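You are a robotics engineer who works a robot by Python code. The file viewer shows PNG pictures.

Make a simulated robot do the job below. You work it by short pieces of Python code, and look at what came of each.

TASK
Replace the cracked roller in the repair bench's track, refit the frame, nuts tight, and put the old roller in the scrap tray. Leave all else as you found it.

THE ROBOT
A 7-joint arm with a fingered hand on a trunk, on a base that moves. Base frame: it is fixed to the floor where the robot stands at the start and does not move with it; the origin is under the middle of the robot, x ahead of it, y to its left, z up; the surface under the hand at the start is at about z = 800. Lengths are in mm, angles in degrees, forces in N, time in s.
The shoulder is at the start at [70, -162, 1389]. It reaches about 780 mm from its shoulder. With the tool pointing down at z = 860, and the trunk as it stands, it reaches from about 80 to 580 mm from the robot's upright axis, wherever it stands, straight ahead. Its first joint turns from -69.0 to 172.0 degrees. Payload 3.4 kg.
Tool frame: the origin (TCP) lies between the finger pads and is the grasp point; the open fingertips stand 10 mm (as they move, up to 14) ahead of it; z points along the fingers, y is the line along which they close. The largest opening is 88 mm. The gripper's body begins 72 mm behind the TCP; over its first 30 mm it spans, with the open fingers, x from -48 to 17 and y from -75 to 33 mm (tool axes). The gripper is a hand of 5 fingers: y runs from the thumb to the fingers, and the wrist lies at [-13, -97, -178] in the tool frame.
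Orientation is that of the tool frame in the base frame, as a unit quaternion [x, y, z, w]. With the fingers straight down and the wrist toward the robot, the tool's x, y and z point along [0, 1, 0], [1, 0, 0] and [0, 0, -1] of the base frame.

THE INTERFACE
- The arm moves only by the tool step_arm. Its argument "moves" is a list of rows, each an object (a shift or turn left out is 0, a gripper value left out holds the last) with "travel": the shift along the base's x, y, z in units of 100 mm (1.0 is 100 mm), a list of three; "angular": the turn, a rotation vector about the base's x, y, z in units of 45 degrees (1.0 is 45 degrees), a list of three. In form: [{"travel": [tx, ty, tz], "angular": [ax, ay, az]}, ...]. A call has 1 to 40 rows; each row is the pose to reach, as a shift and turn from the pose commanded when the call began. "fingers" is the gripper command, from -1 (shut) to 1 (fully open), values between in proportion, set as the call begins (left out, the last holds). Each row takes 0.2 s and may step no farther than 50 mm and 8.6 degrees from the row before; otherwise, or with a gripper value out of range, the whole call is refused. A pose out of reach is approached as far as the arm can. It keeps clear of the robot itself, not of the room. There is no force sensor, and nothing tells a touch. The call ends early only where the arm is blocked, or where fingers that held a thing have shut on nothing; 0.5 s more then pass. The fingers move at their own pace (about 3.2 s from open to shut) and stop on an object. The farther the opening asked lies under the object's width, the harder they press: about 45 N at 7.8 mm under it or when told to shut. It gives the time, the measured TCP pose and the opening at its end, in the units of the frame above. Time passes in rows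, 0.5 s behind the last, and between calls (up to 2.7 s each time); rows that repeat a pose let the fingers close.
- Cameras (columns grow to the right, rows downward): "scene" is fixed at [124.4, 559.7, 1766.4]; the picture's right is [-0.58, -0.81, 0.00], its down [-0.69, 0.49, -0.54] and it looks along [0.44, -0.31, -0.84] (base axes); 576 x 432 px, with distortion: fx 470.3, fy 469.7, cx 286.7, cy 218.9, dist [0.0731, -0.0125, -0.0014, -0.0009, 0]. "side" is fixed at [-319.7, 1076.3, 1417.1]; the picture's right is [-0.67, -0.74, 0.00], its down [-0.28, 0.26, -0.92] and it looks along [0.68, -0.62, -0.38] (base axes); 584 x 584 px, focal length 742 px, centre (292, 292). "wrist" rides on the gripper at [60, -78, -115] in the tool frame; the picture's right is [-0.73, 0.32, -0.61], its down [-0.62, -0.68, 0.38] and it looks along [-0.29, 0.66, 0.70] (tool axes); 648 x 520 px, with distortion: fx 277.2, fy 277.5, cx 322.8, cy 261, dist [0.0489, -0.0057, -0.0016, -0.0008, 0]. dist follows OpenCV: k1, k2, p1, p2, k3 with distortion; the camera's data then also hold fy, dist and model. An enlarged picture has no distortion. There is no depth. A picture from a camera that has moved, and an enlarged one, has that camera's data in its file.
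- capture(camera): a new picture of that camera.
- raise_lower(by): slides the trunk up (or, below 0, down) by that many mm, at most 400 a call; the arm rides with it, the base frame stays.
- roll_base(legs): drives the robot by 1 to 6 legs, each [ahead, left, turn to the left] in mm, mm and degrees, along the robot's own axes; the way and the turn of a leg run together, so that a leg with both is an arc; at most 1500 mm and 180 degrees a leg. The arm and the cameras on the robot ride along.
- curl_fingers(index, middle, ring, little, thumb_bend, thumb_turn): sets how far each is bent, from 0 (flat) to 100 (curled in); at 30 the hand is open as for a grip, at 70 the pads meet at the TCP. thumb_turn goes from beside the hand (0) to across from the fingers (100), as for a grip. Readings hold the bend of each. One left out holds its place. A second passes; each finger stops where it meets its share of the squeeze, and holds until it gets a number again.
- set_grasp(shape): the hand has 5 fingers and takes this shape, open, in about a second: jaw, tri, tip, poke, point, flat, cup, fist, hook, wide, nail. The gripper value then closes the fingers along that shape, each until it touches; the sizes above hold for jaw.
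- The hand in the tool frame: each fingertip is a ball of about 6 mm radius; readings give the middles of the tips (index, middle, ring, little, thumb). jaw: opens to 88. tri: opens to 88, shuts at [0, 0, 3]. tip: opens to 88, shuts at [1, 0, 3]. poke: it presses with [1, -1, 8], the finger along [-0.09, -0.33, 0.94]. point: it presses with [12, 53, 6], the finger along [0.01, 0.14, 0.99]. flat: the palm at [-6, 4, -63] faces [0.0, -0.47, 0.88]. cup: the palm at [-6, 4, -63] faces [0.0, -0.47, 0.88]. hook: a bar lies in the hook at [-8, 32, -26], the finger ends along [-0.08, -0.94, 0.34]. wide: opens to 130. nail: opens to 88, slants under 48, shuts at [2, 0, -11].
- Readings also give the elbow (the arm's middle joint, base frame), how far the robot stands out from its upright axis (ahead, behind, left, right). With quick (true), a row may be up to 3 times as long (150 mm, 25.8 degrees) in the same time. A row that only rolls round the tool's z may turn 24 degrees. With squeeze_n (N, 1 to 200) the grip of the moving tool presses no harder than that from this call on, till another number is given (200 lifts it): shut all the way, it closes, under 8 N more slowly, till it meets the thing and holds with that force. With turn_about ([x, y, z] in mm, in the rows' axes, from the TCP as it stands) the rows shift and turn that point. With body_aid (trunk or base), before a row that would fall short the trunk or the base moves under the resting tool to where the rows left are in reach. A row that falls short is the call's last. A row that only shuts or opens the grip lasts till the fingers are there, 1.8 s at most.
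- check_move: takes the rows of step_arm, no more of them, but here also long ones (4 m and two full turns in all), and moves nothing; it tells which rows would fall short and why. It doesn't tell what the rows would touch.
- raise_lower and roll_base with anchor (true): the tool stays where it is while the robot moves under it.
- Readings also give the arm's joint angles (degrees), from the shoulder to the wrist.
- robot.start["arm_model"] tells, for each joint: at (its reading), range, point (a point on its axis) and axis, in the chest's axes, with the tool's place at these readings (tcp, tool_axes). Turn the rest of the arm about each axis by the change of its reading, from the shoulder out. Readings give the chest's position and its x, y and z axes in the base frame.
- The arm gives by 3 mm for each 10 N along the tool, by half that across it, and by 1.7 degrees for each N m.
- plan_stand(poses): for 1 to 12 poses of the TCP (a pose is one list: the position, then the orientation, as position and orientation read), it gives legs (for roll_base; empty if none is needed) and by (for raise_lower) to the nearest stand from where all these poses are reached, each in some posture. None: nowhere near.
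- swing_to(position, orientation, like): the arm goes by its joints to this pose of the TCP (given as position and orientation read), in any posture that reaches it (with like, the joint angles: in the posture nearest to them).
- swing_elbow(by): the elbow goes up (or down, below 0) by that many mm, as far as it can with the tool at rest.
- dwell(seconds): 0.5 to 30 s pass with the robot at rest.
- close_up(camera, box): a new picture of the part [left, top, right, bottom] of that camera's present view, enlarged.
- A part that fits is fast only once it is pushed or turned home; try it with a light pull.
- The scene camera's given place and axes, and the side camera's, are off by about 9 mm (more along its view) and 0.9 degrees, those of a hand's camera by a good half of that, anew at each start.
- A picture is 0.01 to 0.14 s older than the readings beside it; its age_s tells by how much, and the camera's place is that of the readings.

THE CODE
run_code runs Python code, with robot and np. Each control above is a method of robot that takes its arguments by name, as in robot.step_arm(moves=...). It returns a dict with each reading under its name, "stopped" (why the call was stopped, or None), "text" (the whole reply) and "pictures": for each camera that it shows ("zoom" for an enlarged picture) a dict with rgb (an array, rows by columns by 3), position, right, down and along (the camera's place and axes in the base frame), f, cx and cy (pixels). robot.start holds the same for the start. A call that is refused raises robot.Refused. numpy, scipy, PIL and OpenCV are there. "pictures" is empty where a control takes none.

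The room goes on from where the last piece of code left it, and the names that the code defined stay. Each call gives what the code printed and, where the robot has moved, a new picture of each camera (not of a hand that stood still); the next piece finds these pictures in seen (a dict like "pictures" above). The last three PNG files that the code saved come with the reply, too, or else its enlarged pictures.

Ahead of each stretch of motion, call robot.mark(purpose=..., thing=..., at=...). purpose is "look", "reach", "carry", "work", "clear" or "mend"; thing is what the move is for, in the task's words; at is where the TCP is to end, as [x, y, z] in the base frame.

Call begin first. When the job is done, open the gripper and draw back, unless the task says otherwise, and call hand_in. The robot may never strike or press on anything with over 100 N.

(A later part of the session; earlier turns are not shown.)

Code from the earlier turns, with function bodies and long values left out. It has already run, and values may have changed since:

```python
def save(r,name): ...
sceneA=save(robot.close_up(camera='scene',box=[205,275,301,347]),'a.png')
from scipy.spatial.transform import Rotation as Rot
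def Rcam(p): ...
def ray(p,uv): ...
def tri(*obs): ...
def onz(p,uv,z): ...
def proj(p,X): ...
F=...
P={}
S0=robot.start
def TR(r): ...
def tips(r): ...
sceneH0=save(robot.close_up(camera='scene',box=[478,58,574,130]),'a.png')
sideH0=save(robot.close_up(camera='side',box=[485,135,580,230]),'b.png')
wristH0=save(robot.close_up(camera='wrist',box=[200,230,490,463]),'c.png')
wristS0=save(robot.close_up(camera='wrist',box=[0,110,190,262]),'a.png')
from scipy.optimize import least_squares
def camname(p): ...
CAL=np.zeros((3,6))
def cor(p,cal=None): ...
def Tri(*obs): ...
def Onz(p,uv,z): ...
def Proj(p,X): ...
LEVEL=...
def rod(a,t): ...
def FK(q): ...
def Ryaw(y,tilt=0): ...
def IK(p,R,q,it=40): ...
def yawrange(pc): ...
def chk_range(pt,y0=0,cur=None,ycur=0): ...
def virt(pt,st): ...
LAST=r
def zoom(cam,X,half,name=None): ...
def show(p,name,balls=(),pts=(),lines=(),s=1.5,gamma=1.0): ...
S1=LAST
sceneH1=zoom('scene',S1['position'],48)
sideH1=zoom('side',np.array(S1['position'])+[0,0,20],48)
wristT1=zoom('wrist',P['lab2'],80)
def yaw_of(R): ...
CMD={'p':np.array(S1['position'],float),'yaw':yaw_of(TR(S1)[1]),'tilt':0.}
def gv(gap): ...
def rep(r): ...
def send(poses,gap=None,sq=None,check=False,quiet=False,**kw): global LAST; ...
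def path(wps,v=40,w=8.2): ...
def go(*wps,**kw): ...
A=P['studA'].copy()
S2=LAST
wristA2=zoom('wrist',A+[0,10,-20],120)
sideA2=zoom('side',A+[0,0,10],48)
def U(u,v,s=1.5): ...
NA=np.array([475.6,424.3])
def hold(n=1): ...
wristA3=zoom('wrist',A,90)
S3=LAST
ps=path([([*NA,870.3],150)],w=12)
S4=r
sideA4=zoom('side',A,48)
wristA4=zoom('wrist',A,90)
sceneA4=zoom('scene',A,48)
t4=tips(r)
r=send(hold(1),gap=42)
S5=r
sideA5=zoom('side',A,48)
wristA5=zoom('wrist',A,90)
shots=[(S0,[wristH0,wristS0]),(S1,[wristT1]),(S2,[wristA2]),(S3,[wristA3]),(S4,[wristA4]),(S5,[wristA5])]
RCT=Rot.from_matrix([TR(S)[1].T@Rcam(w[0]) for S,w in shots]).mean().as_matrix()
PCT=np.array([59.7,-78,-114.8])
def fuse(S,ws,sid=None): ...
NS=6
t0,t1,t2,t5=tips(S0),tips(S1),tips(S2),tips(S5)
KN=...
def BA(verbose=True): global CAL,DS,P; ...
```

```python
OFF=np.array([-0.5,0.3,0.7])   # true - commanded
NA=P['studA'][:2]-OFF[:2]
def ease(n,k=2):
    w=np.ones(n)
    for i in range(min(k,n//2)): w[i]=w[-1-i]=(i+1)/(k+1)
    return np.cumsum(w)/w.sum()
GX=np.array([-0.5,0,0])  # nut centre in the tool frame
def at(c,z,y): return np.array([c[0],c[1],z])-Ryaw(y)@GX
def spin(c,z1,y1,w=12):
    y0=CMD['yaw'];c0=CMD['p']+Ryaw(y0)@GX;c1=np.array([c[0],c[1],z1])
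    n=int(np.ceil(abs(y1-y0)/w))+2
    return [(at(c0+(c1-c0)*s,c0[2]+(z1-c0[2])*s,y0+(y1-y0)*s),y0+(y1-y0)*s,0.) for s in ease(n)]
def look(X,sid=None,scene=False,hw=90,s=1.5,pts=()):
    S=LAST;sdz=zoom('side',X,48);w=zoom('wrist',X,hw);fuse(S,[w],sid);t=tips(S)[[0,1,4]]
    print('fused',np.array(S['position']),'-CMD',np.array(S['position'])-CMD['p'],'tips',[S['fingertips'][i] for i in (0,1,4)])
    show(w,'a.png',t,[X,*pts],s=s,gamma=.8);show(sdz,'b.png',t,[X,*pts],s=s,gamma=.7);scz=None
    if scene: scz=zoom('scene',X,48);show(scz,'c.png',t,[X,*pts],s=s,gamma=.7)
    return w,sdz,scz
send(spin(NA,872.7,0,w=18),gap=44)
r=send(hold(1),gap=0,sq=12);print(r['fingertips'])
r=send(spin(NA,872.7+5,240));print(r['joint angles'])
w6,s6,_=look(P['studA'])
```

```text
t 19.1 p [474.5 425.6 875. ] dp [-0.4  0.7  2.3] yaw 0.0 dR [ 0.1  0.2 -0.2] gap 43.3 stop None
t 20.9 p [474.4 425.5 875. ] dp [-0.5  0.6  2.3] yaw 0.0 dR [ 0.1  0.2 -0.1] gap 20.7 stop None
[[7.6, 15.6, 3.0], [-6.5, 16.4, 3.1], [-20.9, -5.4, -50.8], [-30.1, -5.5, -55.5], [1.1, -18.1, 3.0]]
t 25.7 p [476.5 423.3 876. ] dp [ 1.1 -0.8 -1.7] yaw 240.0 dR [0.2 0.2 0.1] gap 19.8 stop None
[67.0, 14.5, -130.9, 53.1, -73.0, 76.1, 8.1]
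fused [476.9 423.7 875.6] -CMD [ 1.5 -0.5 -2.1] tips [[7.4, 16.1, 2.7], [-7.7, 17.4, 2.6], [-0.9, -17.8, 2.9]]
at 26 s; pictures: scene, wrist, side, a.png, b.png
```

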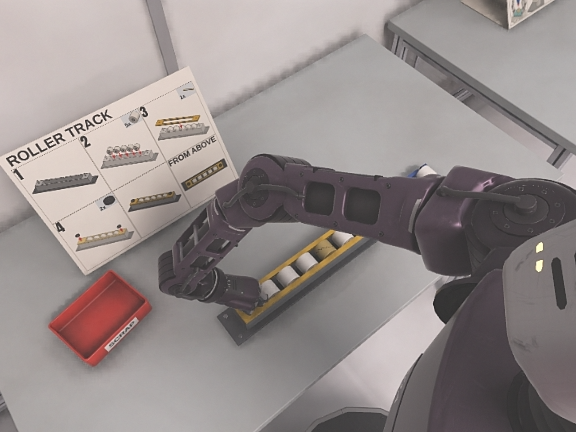

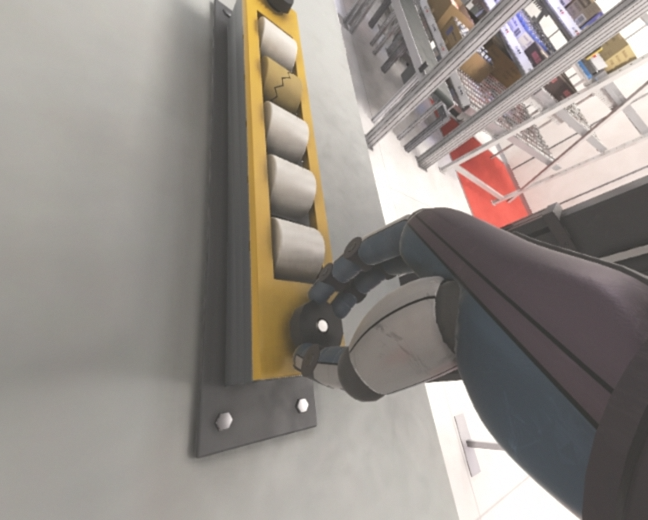

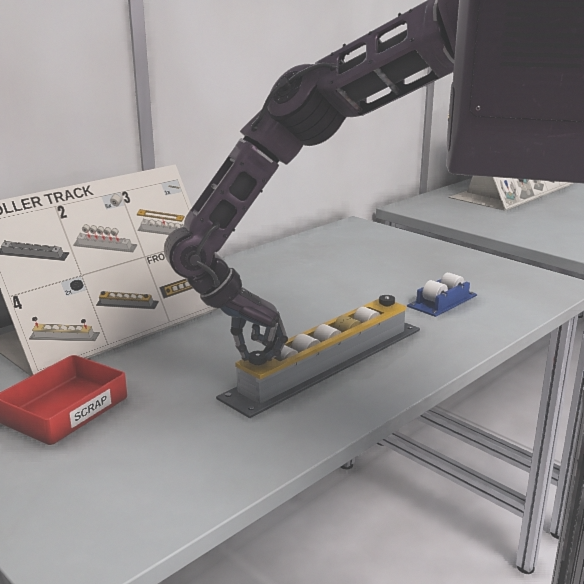

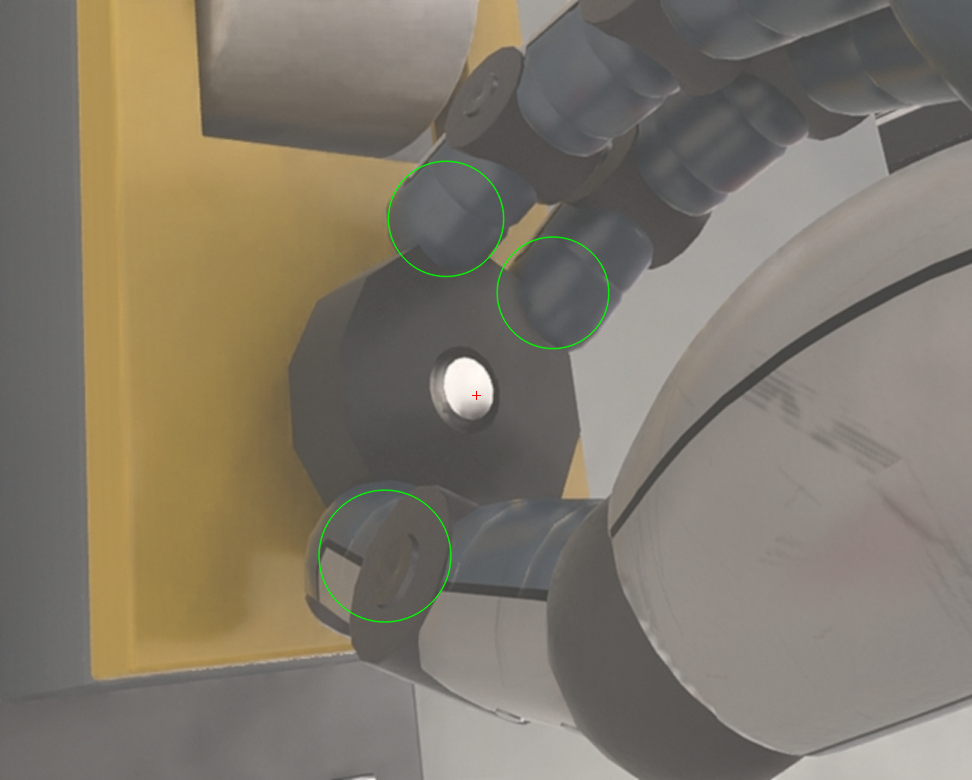

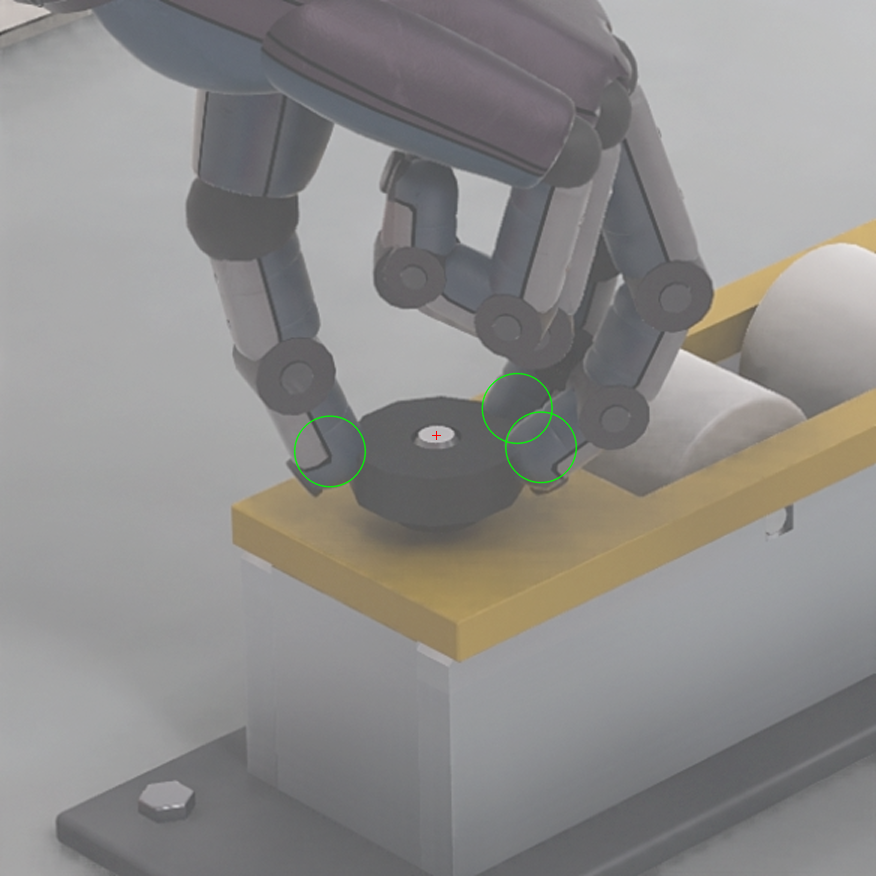

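```python
send(hold(1),gap=40,quiet=True)
r=send(spin(NA,871.3,-30,w=22));print(r['joint angles'])
ps=spin(NA,871.3+2.5,330,w=18);c=send(ps,check=True);print(c)
if c.startswith('every'):
    r=send(hold(1),gap=0,sq=12);print(r['fingertips'])
    r=send(ps);print(r['text'])
w7,s7,_=look(P['studA'])
```

```text
t 31.5 p [475.2 425.8 871.5] dp [0.  1.  0.2] yaw -30.0 dR [ 0.2 -0.  -0.2] gap 39.2 stop None
[59.8, 28.0, -121.7, 90.0, 32.8, -81.1, 153.2]
every row is in reach
fingertips at the last pose, as now bent (base frame): [[502.0, 419.0, 871.0], [494.0, 406.0, 871.0], [459.0, 410.0, 921.0], [454.0, 403.0, 926.0], [452.0, 439.0, 871.0]]
t 33.6 p [475.4 425.8 871.3] dp [0.2 1.  0. ] yaw -30.0 dR [ 0.2 -0.  -0.2] gap 20.3 stop None
[[8.6, 15.9, 2.9], [-7.5, 17.0, 2.8], [-21.3, -5.5, -52.5], [-30.2, -5.2, -57.2], [1.1, -17.6, 2.8]]
t 38.4 p [475.3 425.4 872.6] dp [ 0.1  0.6 -1.2] yaw 330.0 dR [ 0.2  0.4 -0.4] gap 19.6 stop None
t: 38.4
position: [475.3, 425.4, 872.6]
orientation: [0.867, 0.497, -0.002, -0.003]
finger_gap: 19.6
shape: tri
bend: [61.0, 60.0, 100.0, 100.0, 60.0, 100.0]
fingertips: [[8.0, 15.3, 2.8], [-6.1, 17.4, 3.0], [-20.7, -4.9, -54.9], [-30.9, -4.8, -58.8], [0.5, -17.7, 3.0]]
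joint angles: [71.5, 18.5, -143.1, 90.4, -135.9, 70.5, -13.3]
elbow: [448.8, 339.2, 1275.3]
joints allow a turn about the tool's z of: [360.0, -30.0]
trunk travel left (down, up): [-875.0, 65.0]
robot x, y, heading: [29.3, 379.4, 29.7]
stands out: [446.0, 261.0, 261.0, 318.0]
chest position: [30.3, 378.5, 1390.8]
chest axes: [[0.8677, 0.4971, -0.0018], [-0.4971, 0.8677, 0.0012], [0.0021, -0.0002, 1.0]]
fused [475.3 425.9 873.1] -CMD [ 0.2  1.1 -0.7] tips [[8.0, 15.3, 2.8], [-6.1, 17.4, 3.0], [0.5, -17.7, 3.0]]
at 38 s; pictures: scene, wrist, side, a.png, b.png
```

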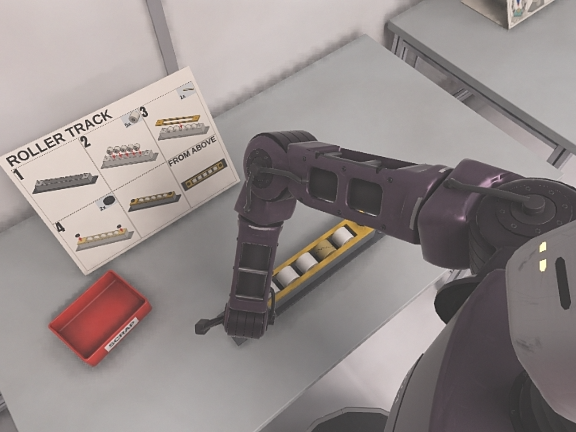

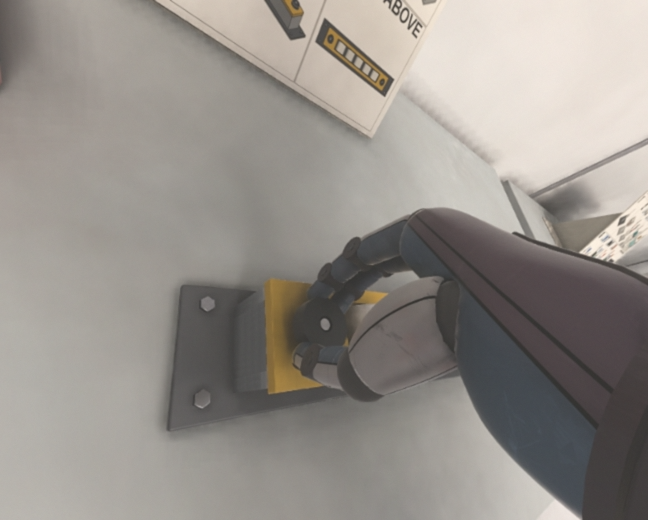

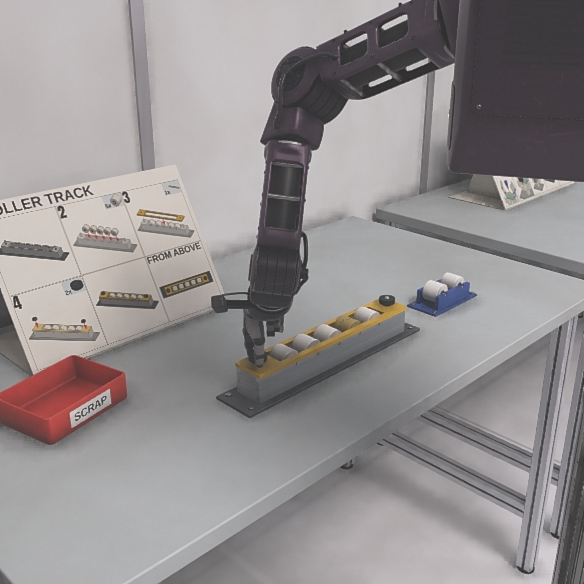

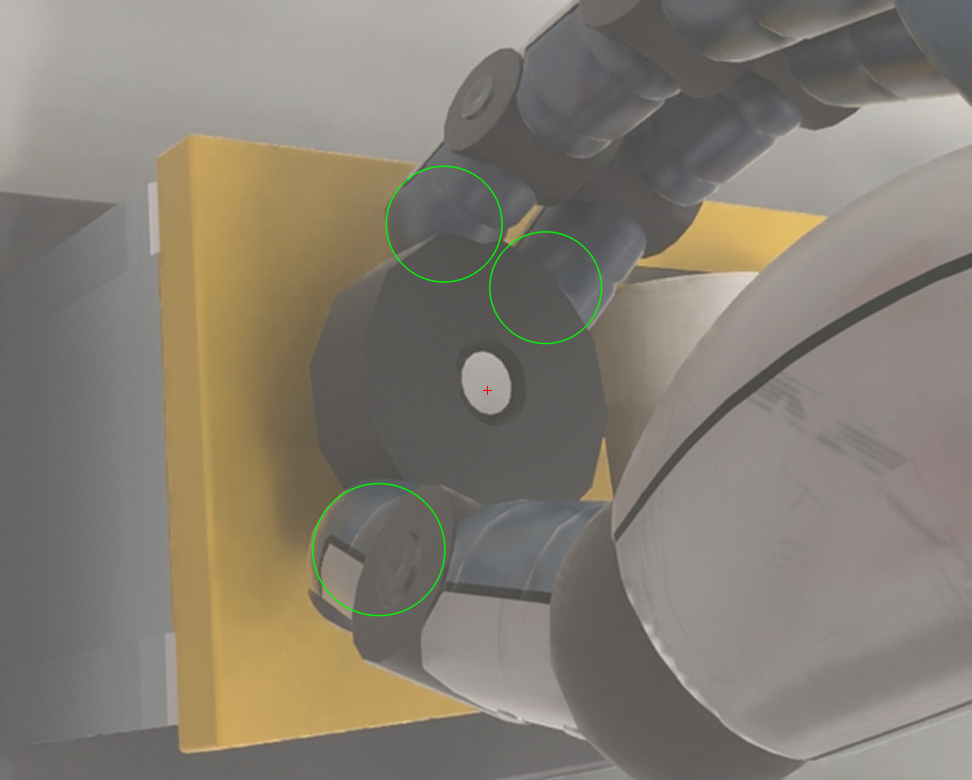

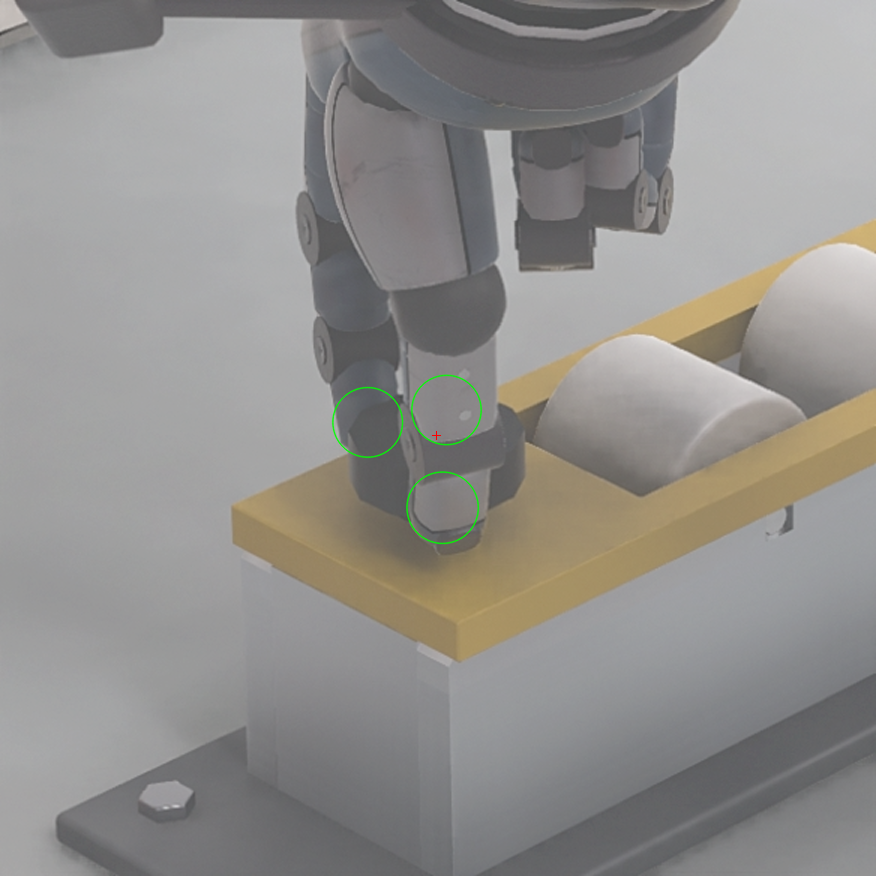

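```python
def stroke(c,z,dz,y0=-30,y1=330,sq=12,w=18,openfirst=True,gap=40):
    if openfirst: send(hold(1),gap=gap,quiet=True)
    if abs(CMD['yaw']-y0)>1: send(spin(c,z,y0,w=22),quiet=True)
    ra=send(hold(1),gap=0,sq=sq)
    rb=send(spin(c,z+dz,y1,w=w));print('rise',round(rb['position'][2]-ra['position'][2],1),[rb['fingertips'][i] for i in (0,1,4)])
    return rb
stroke(NA,872.8,3.5)
w8,s8,_=look(P['studA'],s=1)
```

```text
t 46.5 p [475.6 425.8 873.1] dp [0.4 1.  0.3] yaw -30.0 dR [ 0.1 -0.2  0. ] gap 20.4 stop None
t 51.3 p [475.8 426.6 875. ] dp [ 0.6  1.8 -1.3] yaw 330.0 dR [-0.3 -0.   0.4] gap 20.3 stop None
rise 1.9 [[8.2, 14.6, 4.2], [-7.7, 16.8, 2.4], [0.7, -17.7, 1.8]]
fused [476.3 426.5 875.2] -CMD [ 1.1  1.6 -1.1] tips [[8.2, 14.6, 4.2], [-7.7, 16.8, 2.4], [0.7, -17.7, 1.8]]
at 51 s; pictures: scene, wrist, side, a.png, b.png
```

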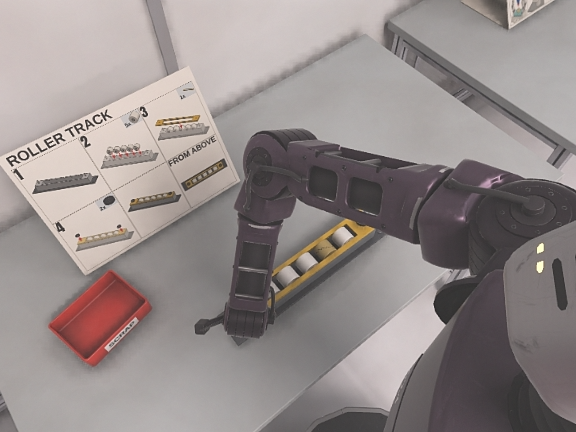

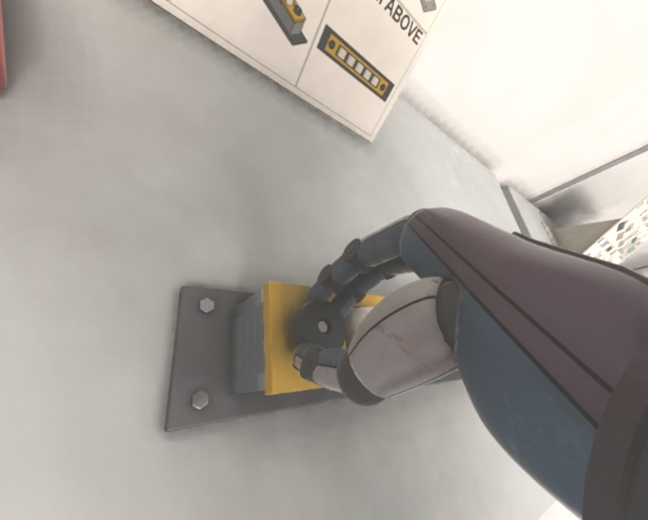

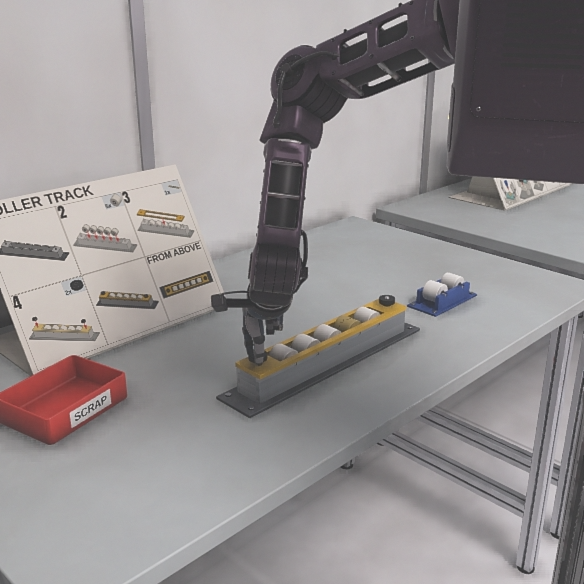

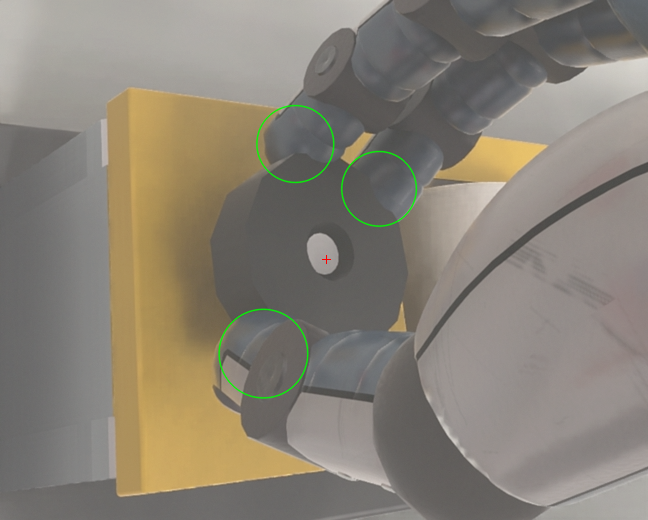

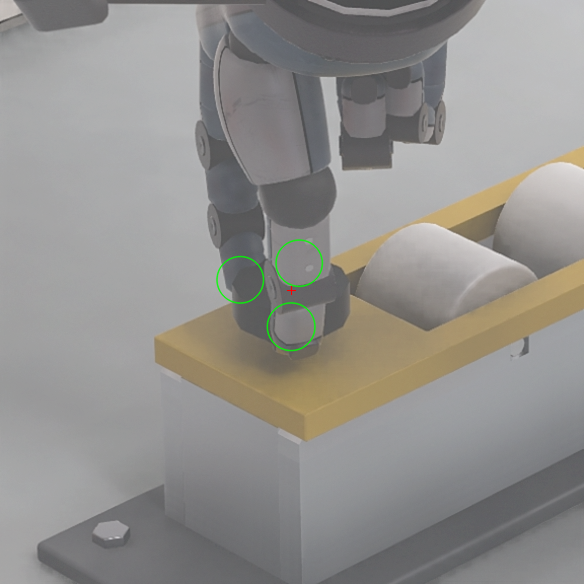

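```python
stroke(NA,874.1,3.5)
w9,s9,_=look(P['studA'],s=1)
```

```text
t 58.8 p [475.4 427.1 875.1] dp [0.2 2.3 1. ] yaw -30.0 dR [ 0.1 -0.1 -0.1] gap 21.2 stop None
t 64.2 p [474.9 424.5 878.3] dp [-0.3 -0.3  0.7] yaw 330.0 dR [-0.2  0.   0.1] gap 19.5 stop None
rise 3.2 [[7.2, 15.9, 3.6], [-7.2, 16.3, 4.4], [-0.1, -18.7, 3.4]]
fused [474.9 424.7 878.1] -CMD [-0.3 -0.2  0.5] tips [[7.2, 15.9, 3.6], [-7.2, 16.3, 4.4], [-0.1, -18.7, 3.4]]
at 64 s; pictures: scene, wrist, side, a.png, b.png
```

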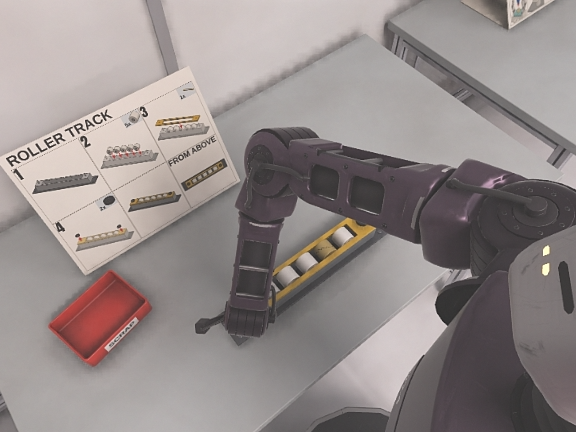

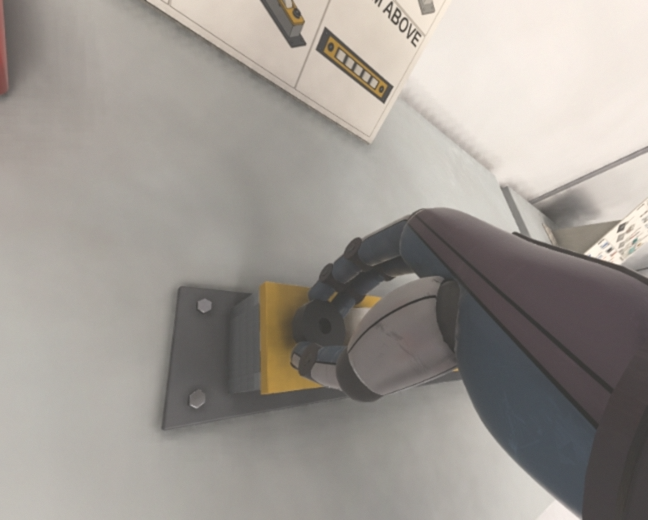

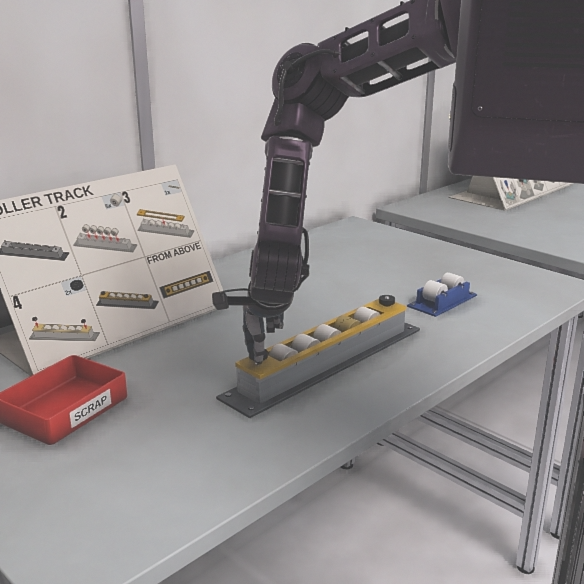

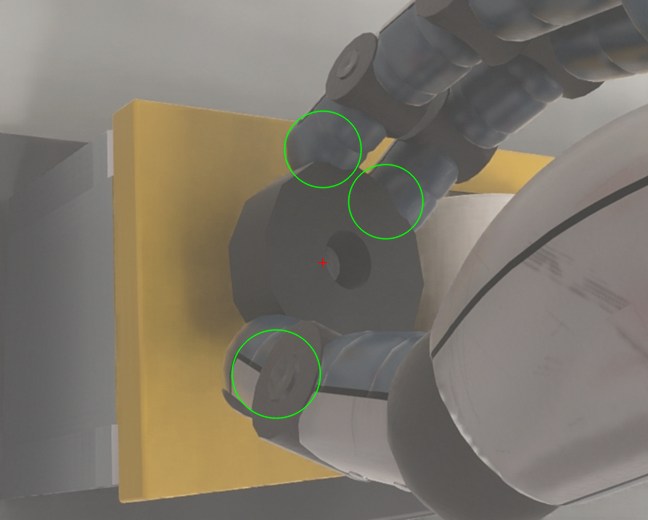

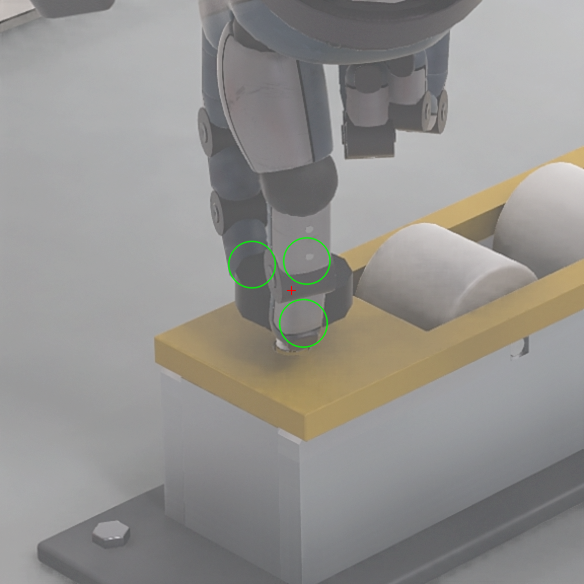

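```python
A=P['studA'].copy();B=P['studB'].copy()
ud=(A-B)[:2];ud/=np.linalg.norm(ud);nd=np.array([ud[1],-ud[0]]);TY=np.degrees(np.arctan2(nd[1],nd[0]));print(ud,nd,TY)
NB=B[:2]-OFF[:2];An=NA-105*nd;Bn=NB-105*nd
robot.mark(purpose='carry',thing='left nut to the bench',at=[*An,812])
r=go((at(NA,886,330),330,4),(at(NA,903,330),330,9))
assert r['finger_gap']>17 and r['position'][2]>900
ps=path([([*(NA-50*nd),903],300),([*An,880],270),([*An,821],245,20)]);print(send(ps,check=True))
r=send(ps)
w,s,_=look(np.array([*An,808]))
```

```text
[-0.  1.] [1. 0.] 2.4398026264953225
t 65.6 p [476.8 425.4 903.8] dp [1.6 0.6 0.8] yaw 330.0 dR [-0.3 -0.   0.1] gap 21.4 stop None
every row is in reach
fingertips at the last pose, as now bent (base frame): [[371.0, 403.0, 819.0], [355.0, 408.0, 817.0], [353.0, 433.0, 877.0], [344.0, 438.0, 880.0], [377.0, 437.0, 820.0]]
t 68.5 p [371.5 420.9 820.9] dp [ 1.5  1.  -0.1] yaw 245.0 dR [0.  0.1 0.2] gap 20.7 stop None
fused [370.8 420.3 819.9] -CMD [ 0.8  0.4 -1.1] tips [[7.7, 14.6, 2.4], [-6.2, 16.5, 4.1], [0.1, -18.0, 2.4]]
at 69 s; pictures: scene, wrist, side, a.png, b.png
```

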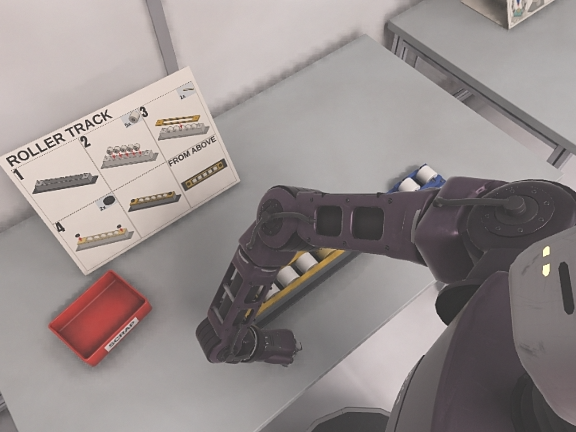

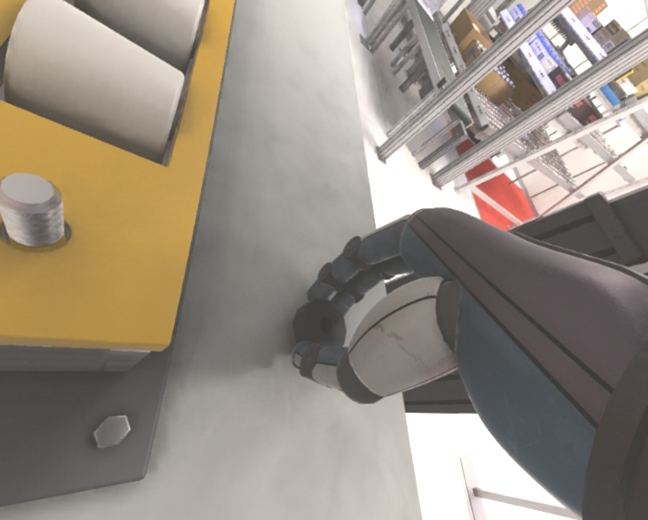

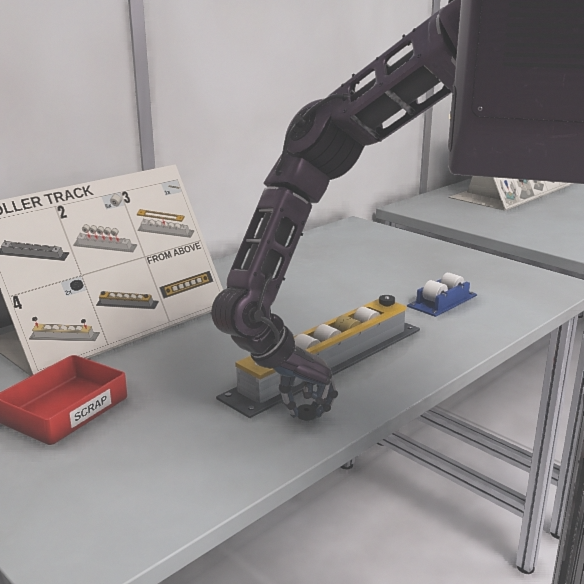

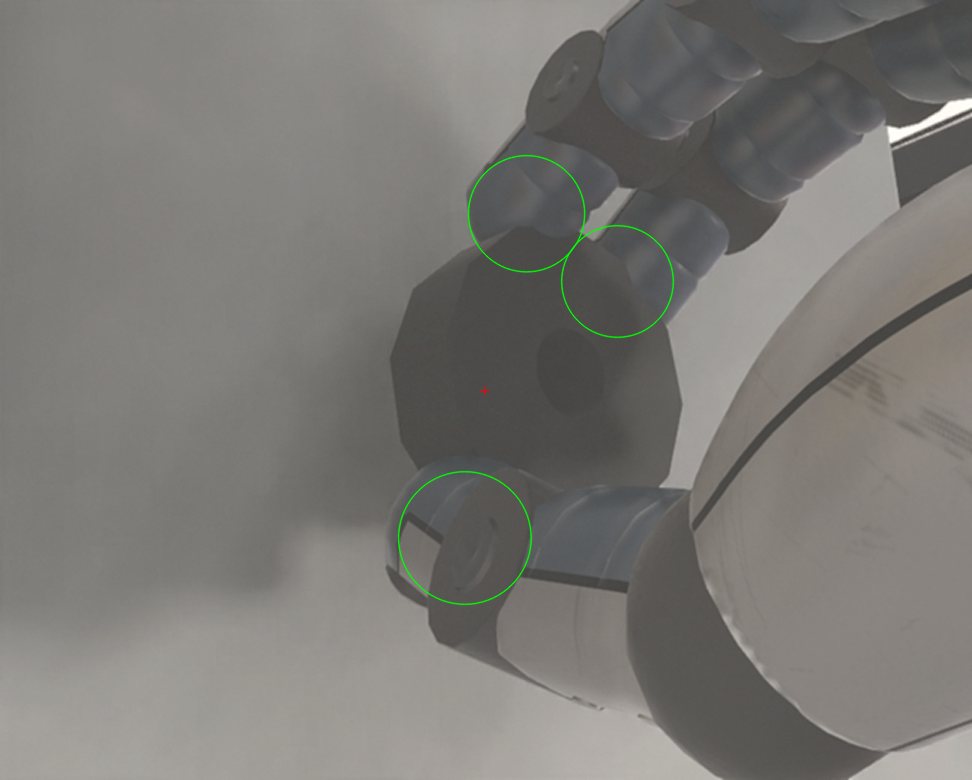

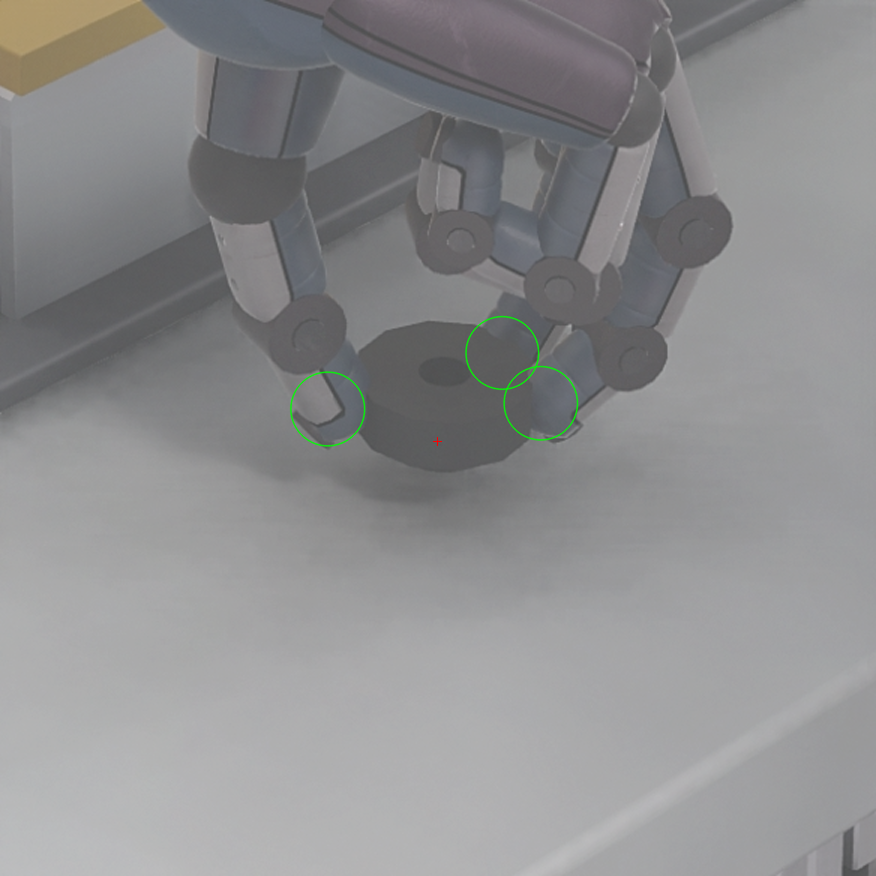

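```python
X,e=Tri((w,U(570,372)),(s,U(444,371)));p,R=TR(LAST);print(X,e,R.T@(X-p))
wz=zoom('wrist',A-[0,0,8],60);fuse(LAST,[wz]);sz=zoom('side',A,48)
def circ(c,r,n=48,ax=None):
    t=np.linspace(0,2*np.pi,n+1);a,b=(np.array([1,0,0]),np.array([0,1,0])) if ax is None else ax
    return np.array(c)+r*(np.outer(np.cos(t),a)+np.outer(np.sin(t),b))
show(wz,'a.png',pts=[A],lines=[circ([*A[:2],858.8],5),circ(A,3)],s=1.2)
```

```text
[368.9 420.3 821.6] [np.float64(0.6621409498713718), np.float64(0.6621409498714106)] [-1.7  0.8 -1.8]
at 69 s; pictures: a.png
```

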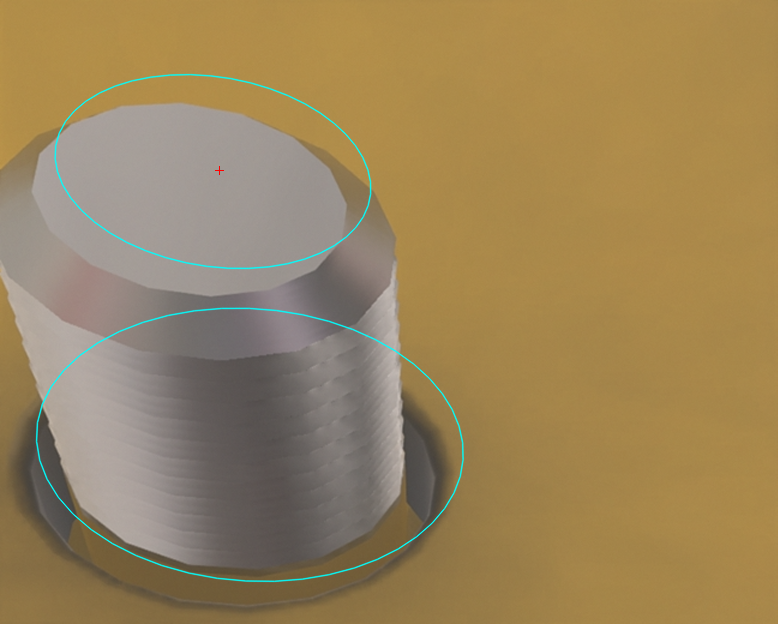

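```python
go(([*An,813.4],245,4))
robot.mark(purpose='clear',thing='left nut',at=[*An,850])
send(hold(1),gap=44)
sA=zoom('side',[*An,808],48,'c.png')
robot.mark(purpose='reach',thing='right nut of the frame',at=[*NB,870])
ps=path([([*An,845],237,16),([*(An-25*ud),895],210),([*(NB+40*ud-15*nd),910],110),(at(NB,893,90),90,15)]);c=send(ps,check=True);print(len(ps),c)
assert c.startswith('every')
r=send(ps);print(r['joint angles'])
wB,sB,_=look(B,sid=6);SB=LAST
```

```text
t 69.5 p [369.8 420.7 812.9] dp [-0.2  0.8 -0.5] yaw 245.0 dR [0.  0.1 0.2] gap 20.9 stop None
t 71.0 p [369.8 420.8 813. ] dp [-0.2  0.9 -0.4] yaw 245.0 dR [0.  0.1 0.2] gap 43.7 stop None
23 every row is in reach
fingertips at the last pose, as now bent (base frame): [[481.0, 133.0, 891.0], [495.0, 133.0, 890.0], [509.0, 100.0, 942.0], [519.0, 98.0, 946.0], [488.0, 76.0, 891.0]]
t 76.9 p [488.5 107.2 892.7] dp [ 0.5  2.4 -0.3] yaw 90.0 dR [0.  0.1 0.1] gap 44.0 stop None
[31.2, 73.9, -97.3, 57.2, -3.0, 48.6, 41.1]
fused [487.9 106.3 892.5] -CMD [-0.2  1.5 -0.5] tips [[6.9, 28.4, 2.9], [-7.2, 28.1, 3.2], [0.1, -28.3, 3.4]]
at 77 s; pictures: scene, wrist, side, c.png, a.png, b.png
```

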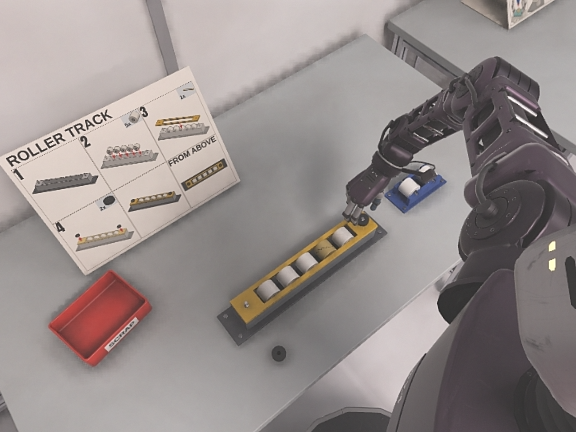

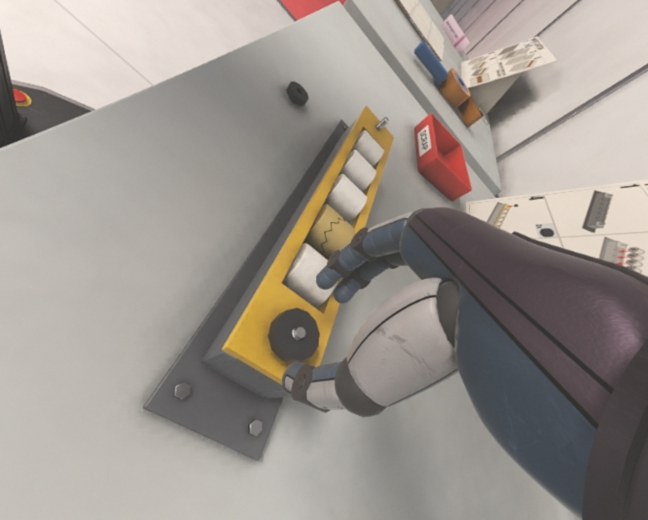

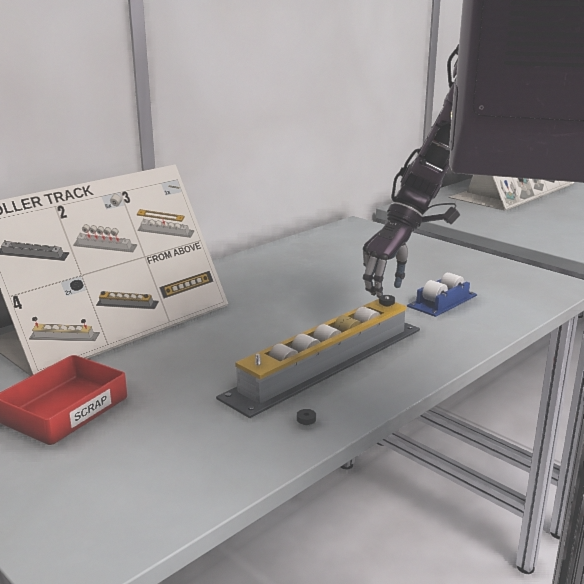

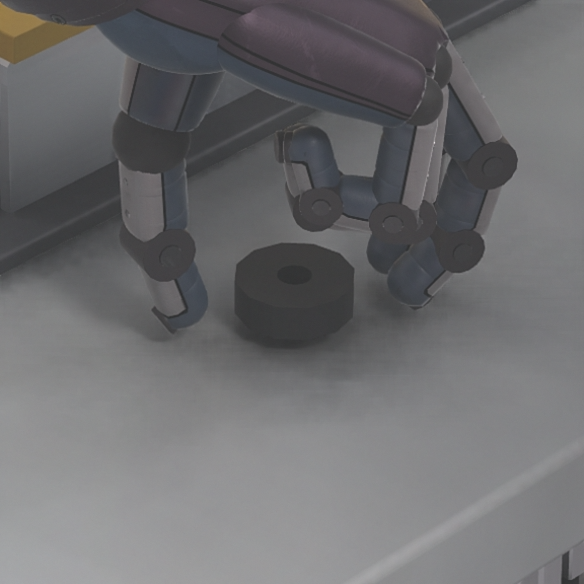

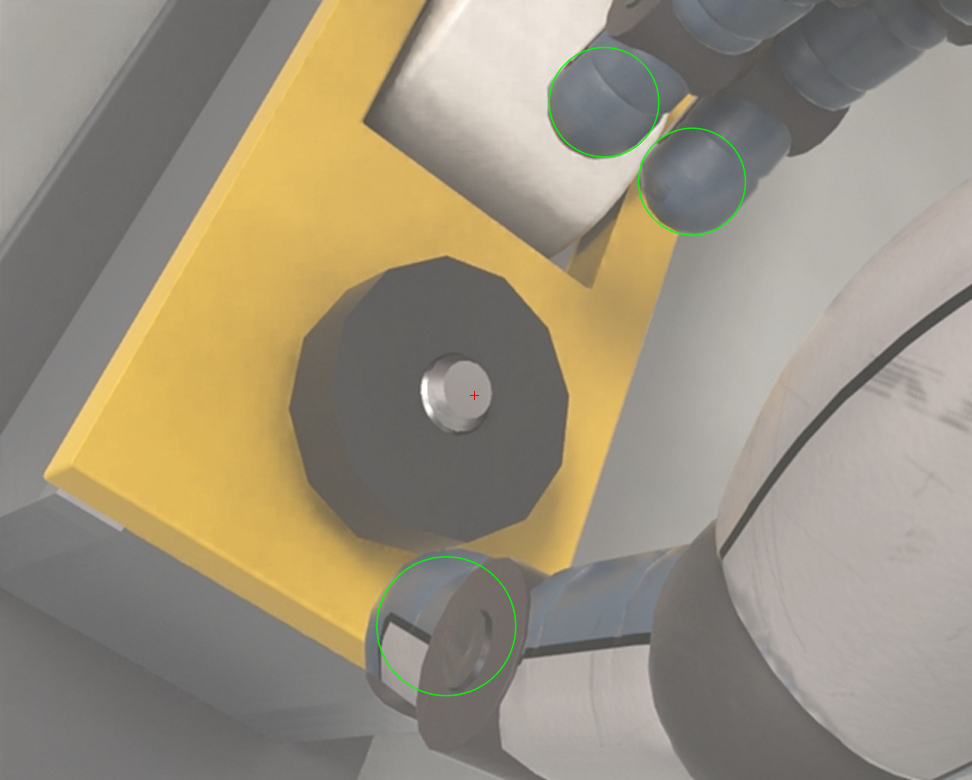

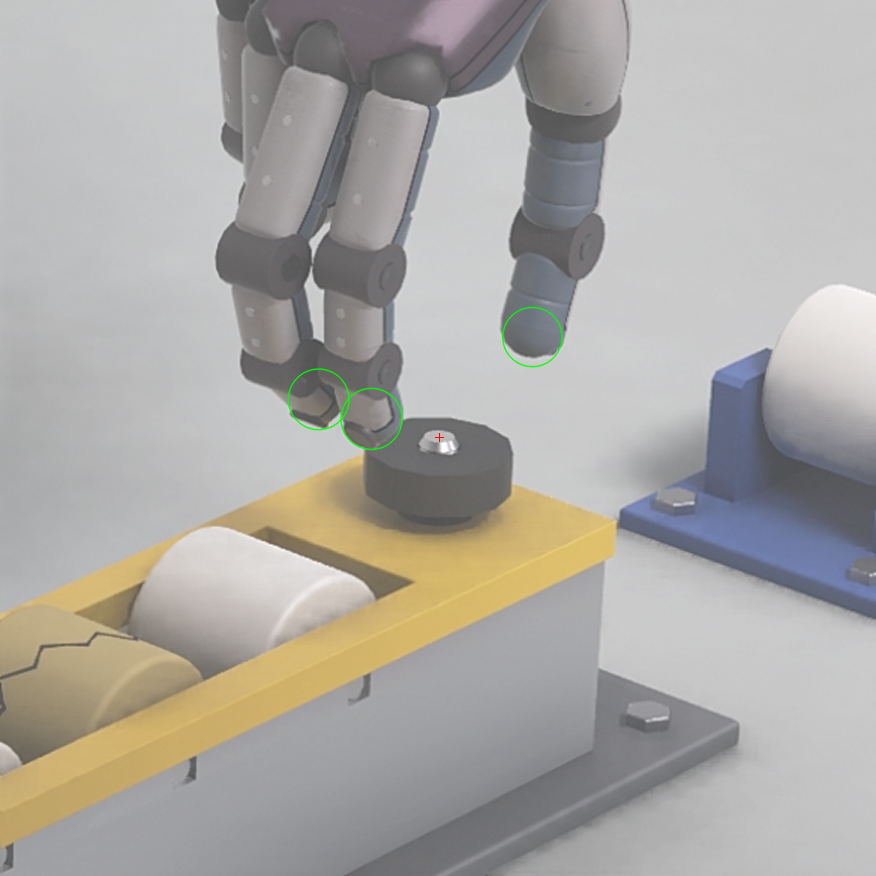

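```python
NS=7
F['studB'].append((wB,U(467,390)));F['fB_near'].append((wB,U(73,466)));F['wB_near'].append((wB,U(363,123)));F['wB_far'].append((wB,U(592,289)))
tB=tips(SB);KN+=[(wB,U(602,104),tB[0],.7,6),(wB,U(693,181),tB[1],.7,6),(sB,U(533,329),tB[4],1.2,6),(sB,U(372,418),tB[0],1,6)]
BA(False);A=P['studA'].copy();B=P['studB'].copy();print(A,B,DS[6])
OFF=np.array([0,0.7,0.2]);NB=B[:2]-OFF[:2]
go((at(NB,878,90),90,8),(at(NB,870.6,90),90,4))
r=send(hold(1),gap=0,sq=28);print(r['fingertips'])
robot.mark(purpose='work',thing='right nut: unscrew',at=[*NB,876])
r=send(spin(NB,870.8,140,w=9));print(r['fingertips'])
print(chk_range(CMD['p'],y0=140,cur=CMD['p'],ycur=140))
w,s,_=look(B,s=1)
```

```text
[474.4 424.7 874.5] [487.7 105.3 874.6] [ 0.3 -0.   0.4  0.   0.  -0. ]
t 78.1 p [486.  106.2 872.1] dp [-1.2  1.6  1.5] yaw 90.0 dR [0.  0.2 0.1] gap 44.0 stop None
t 79.9 p [485.7 105.9 871.7] dp [-1.5  1.3  1.1] yaw 90.0 dR [0.  0.2 0.1] gap 19.4 stop None
[[7.6, 13.8, 3.3], [-8.2, 15.5, 3.0], [-21.3, -5.6, -50.0], [-29.8, -7.6, -56.6], [0.9, -17.0, 1.8]]
t 81.8 p [485.7 103.7 871.5] dp [-1.7 -0.5  0.7] yaw 140.0 dR [ 0.1  0.  -0.2] gap 17.7 stop None
[[3.8, 15.2, 2.1], [-6.9, 16.4, 2.9], [-21.6, -3.8, -54.6], [-31.2, -4.6, -58.6], [1.6, -17.1, 2.6]]
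[(-150, 'ok'), (310, 'joint 3, 5 at its end (1 is at the shoulder)')]
fused [485.6 102.8 872.2] -CMD [-1.8 -1.4  1.4] tips [[3.8, 15.2, 2.1], [-6.9, 16.4, 2.9], [1.6, -17.1, 2.6]]
at 82 s; pictures: scene, wrist, side, a.png, b.png
```

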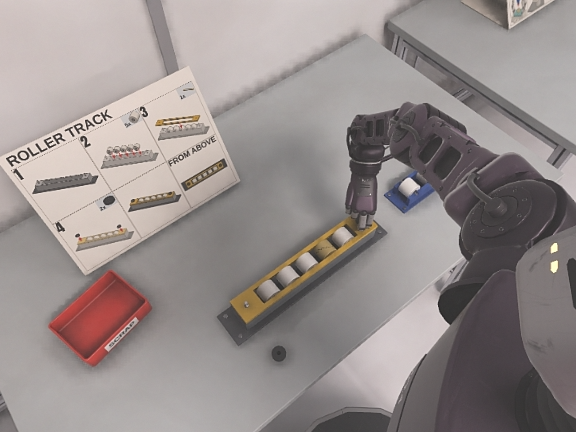

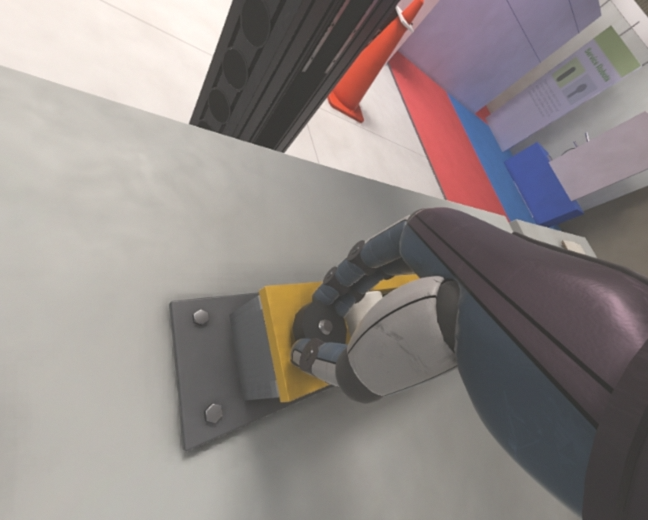

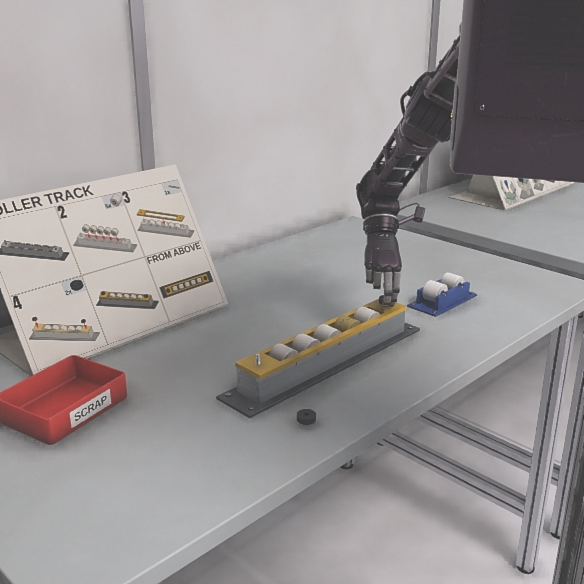

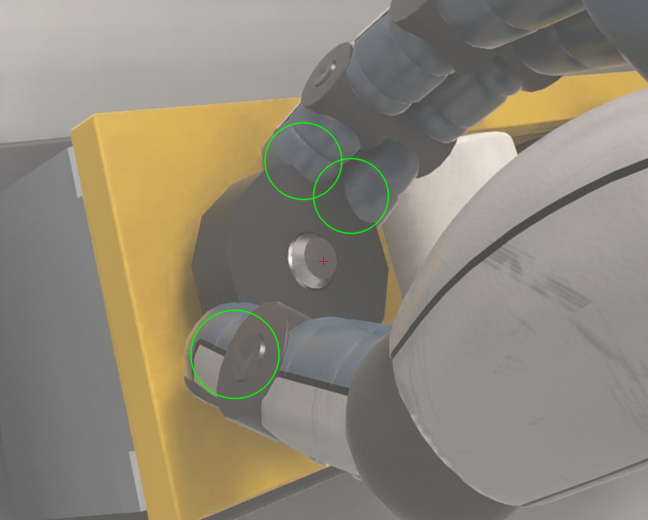

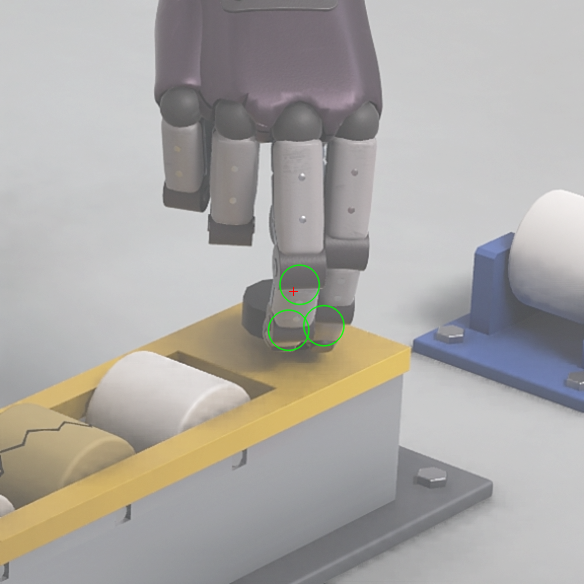

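```python
NB=NB+[0.6,0]
r=send(spin(NB,871.4,275,w=15),gap=0,sq=15);print(r['joint angles'])
w,s,_=look(B,s=1.5)
```

```text
t 84.5 p [489.6 104.9 871.7] dp [0.8 0.3 0.3] yaw 275.0 dR [-0.1 -0.   0.2] gap 19.5 stop None
[58.7, 62.7, -126.8, 86.3, -128.3, 62.5, -10.5]
fused [489.6 105.  871.5] -CMD [0.8 0.4 0.1] tips [[8.2, 15.0, 3.8], [-6.9, 16.4, 2.9], [1.2, -17.9, 1.9]]
at 85 s; pictures: scene, wrist, side, a.png, b.png
```

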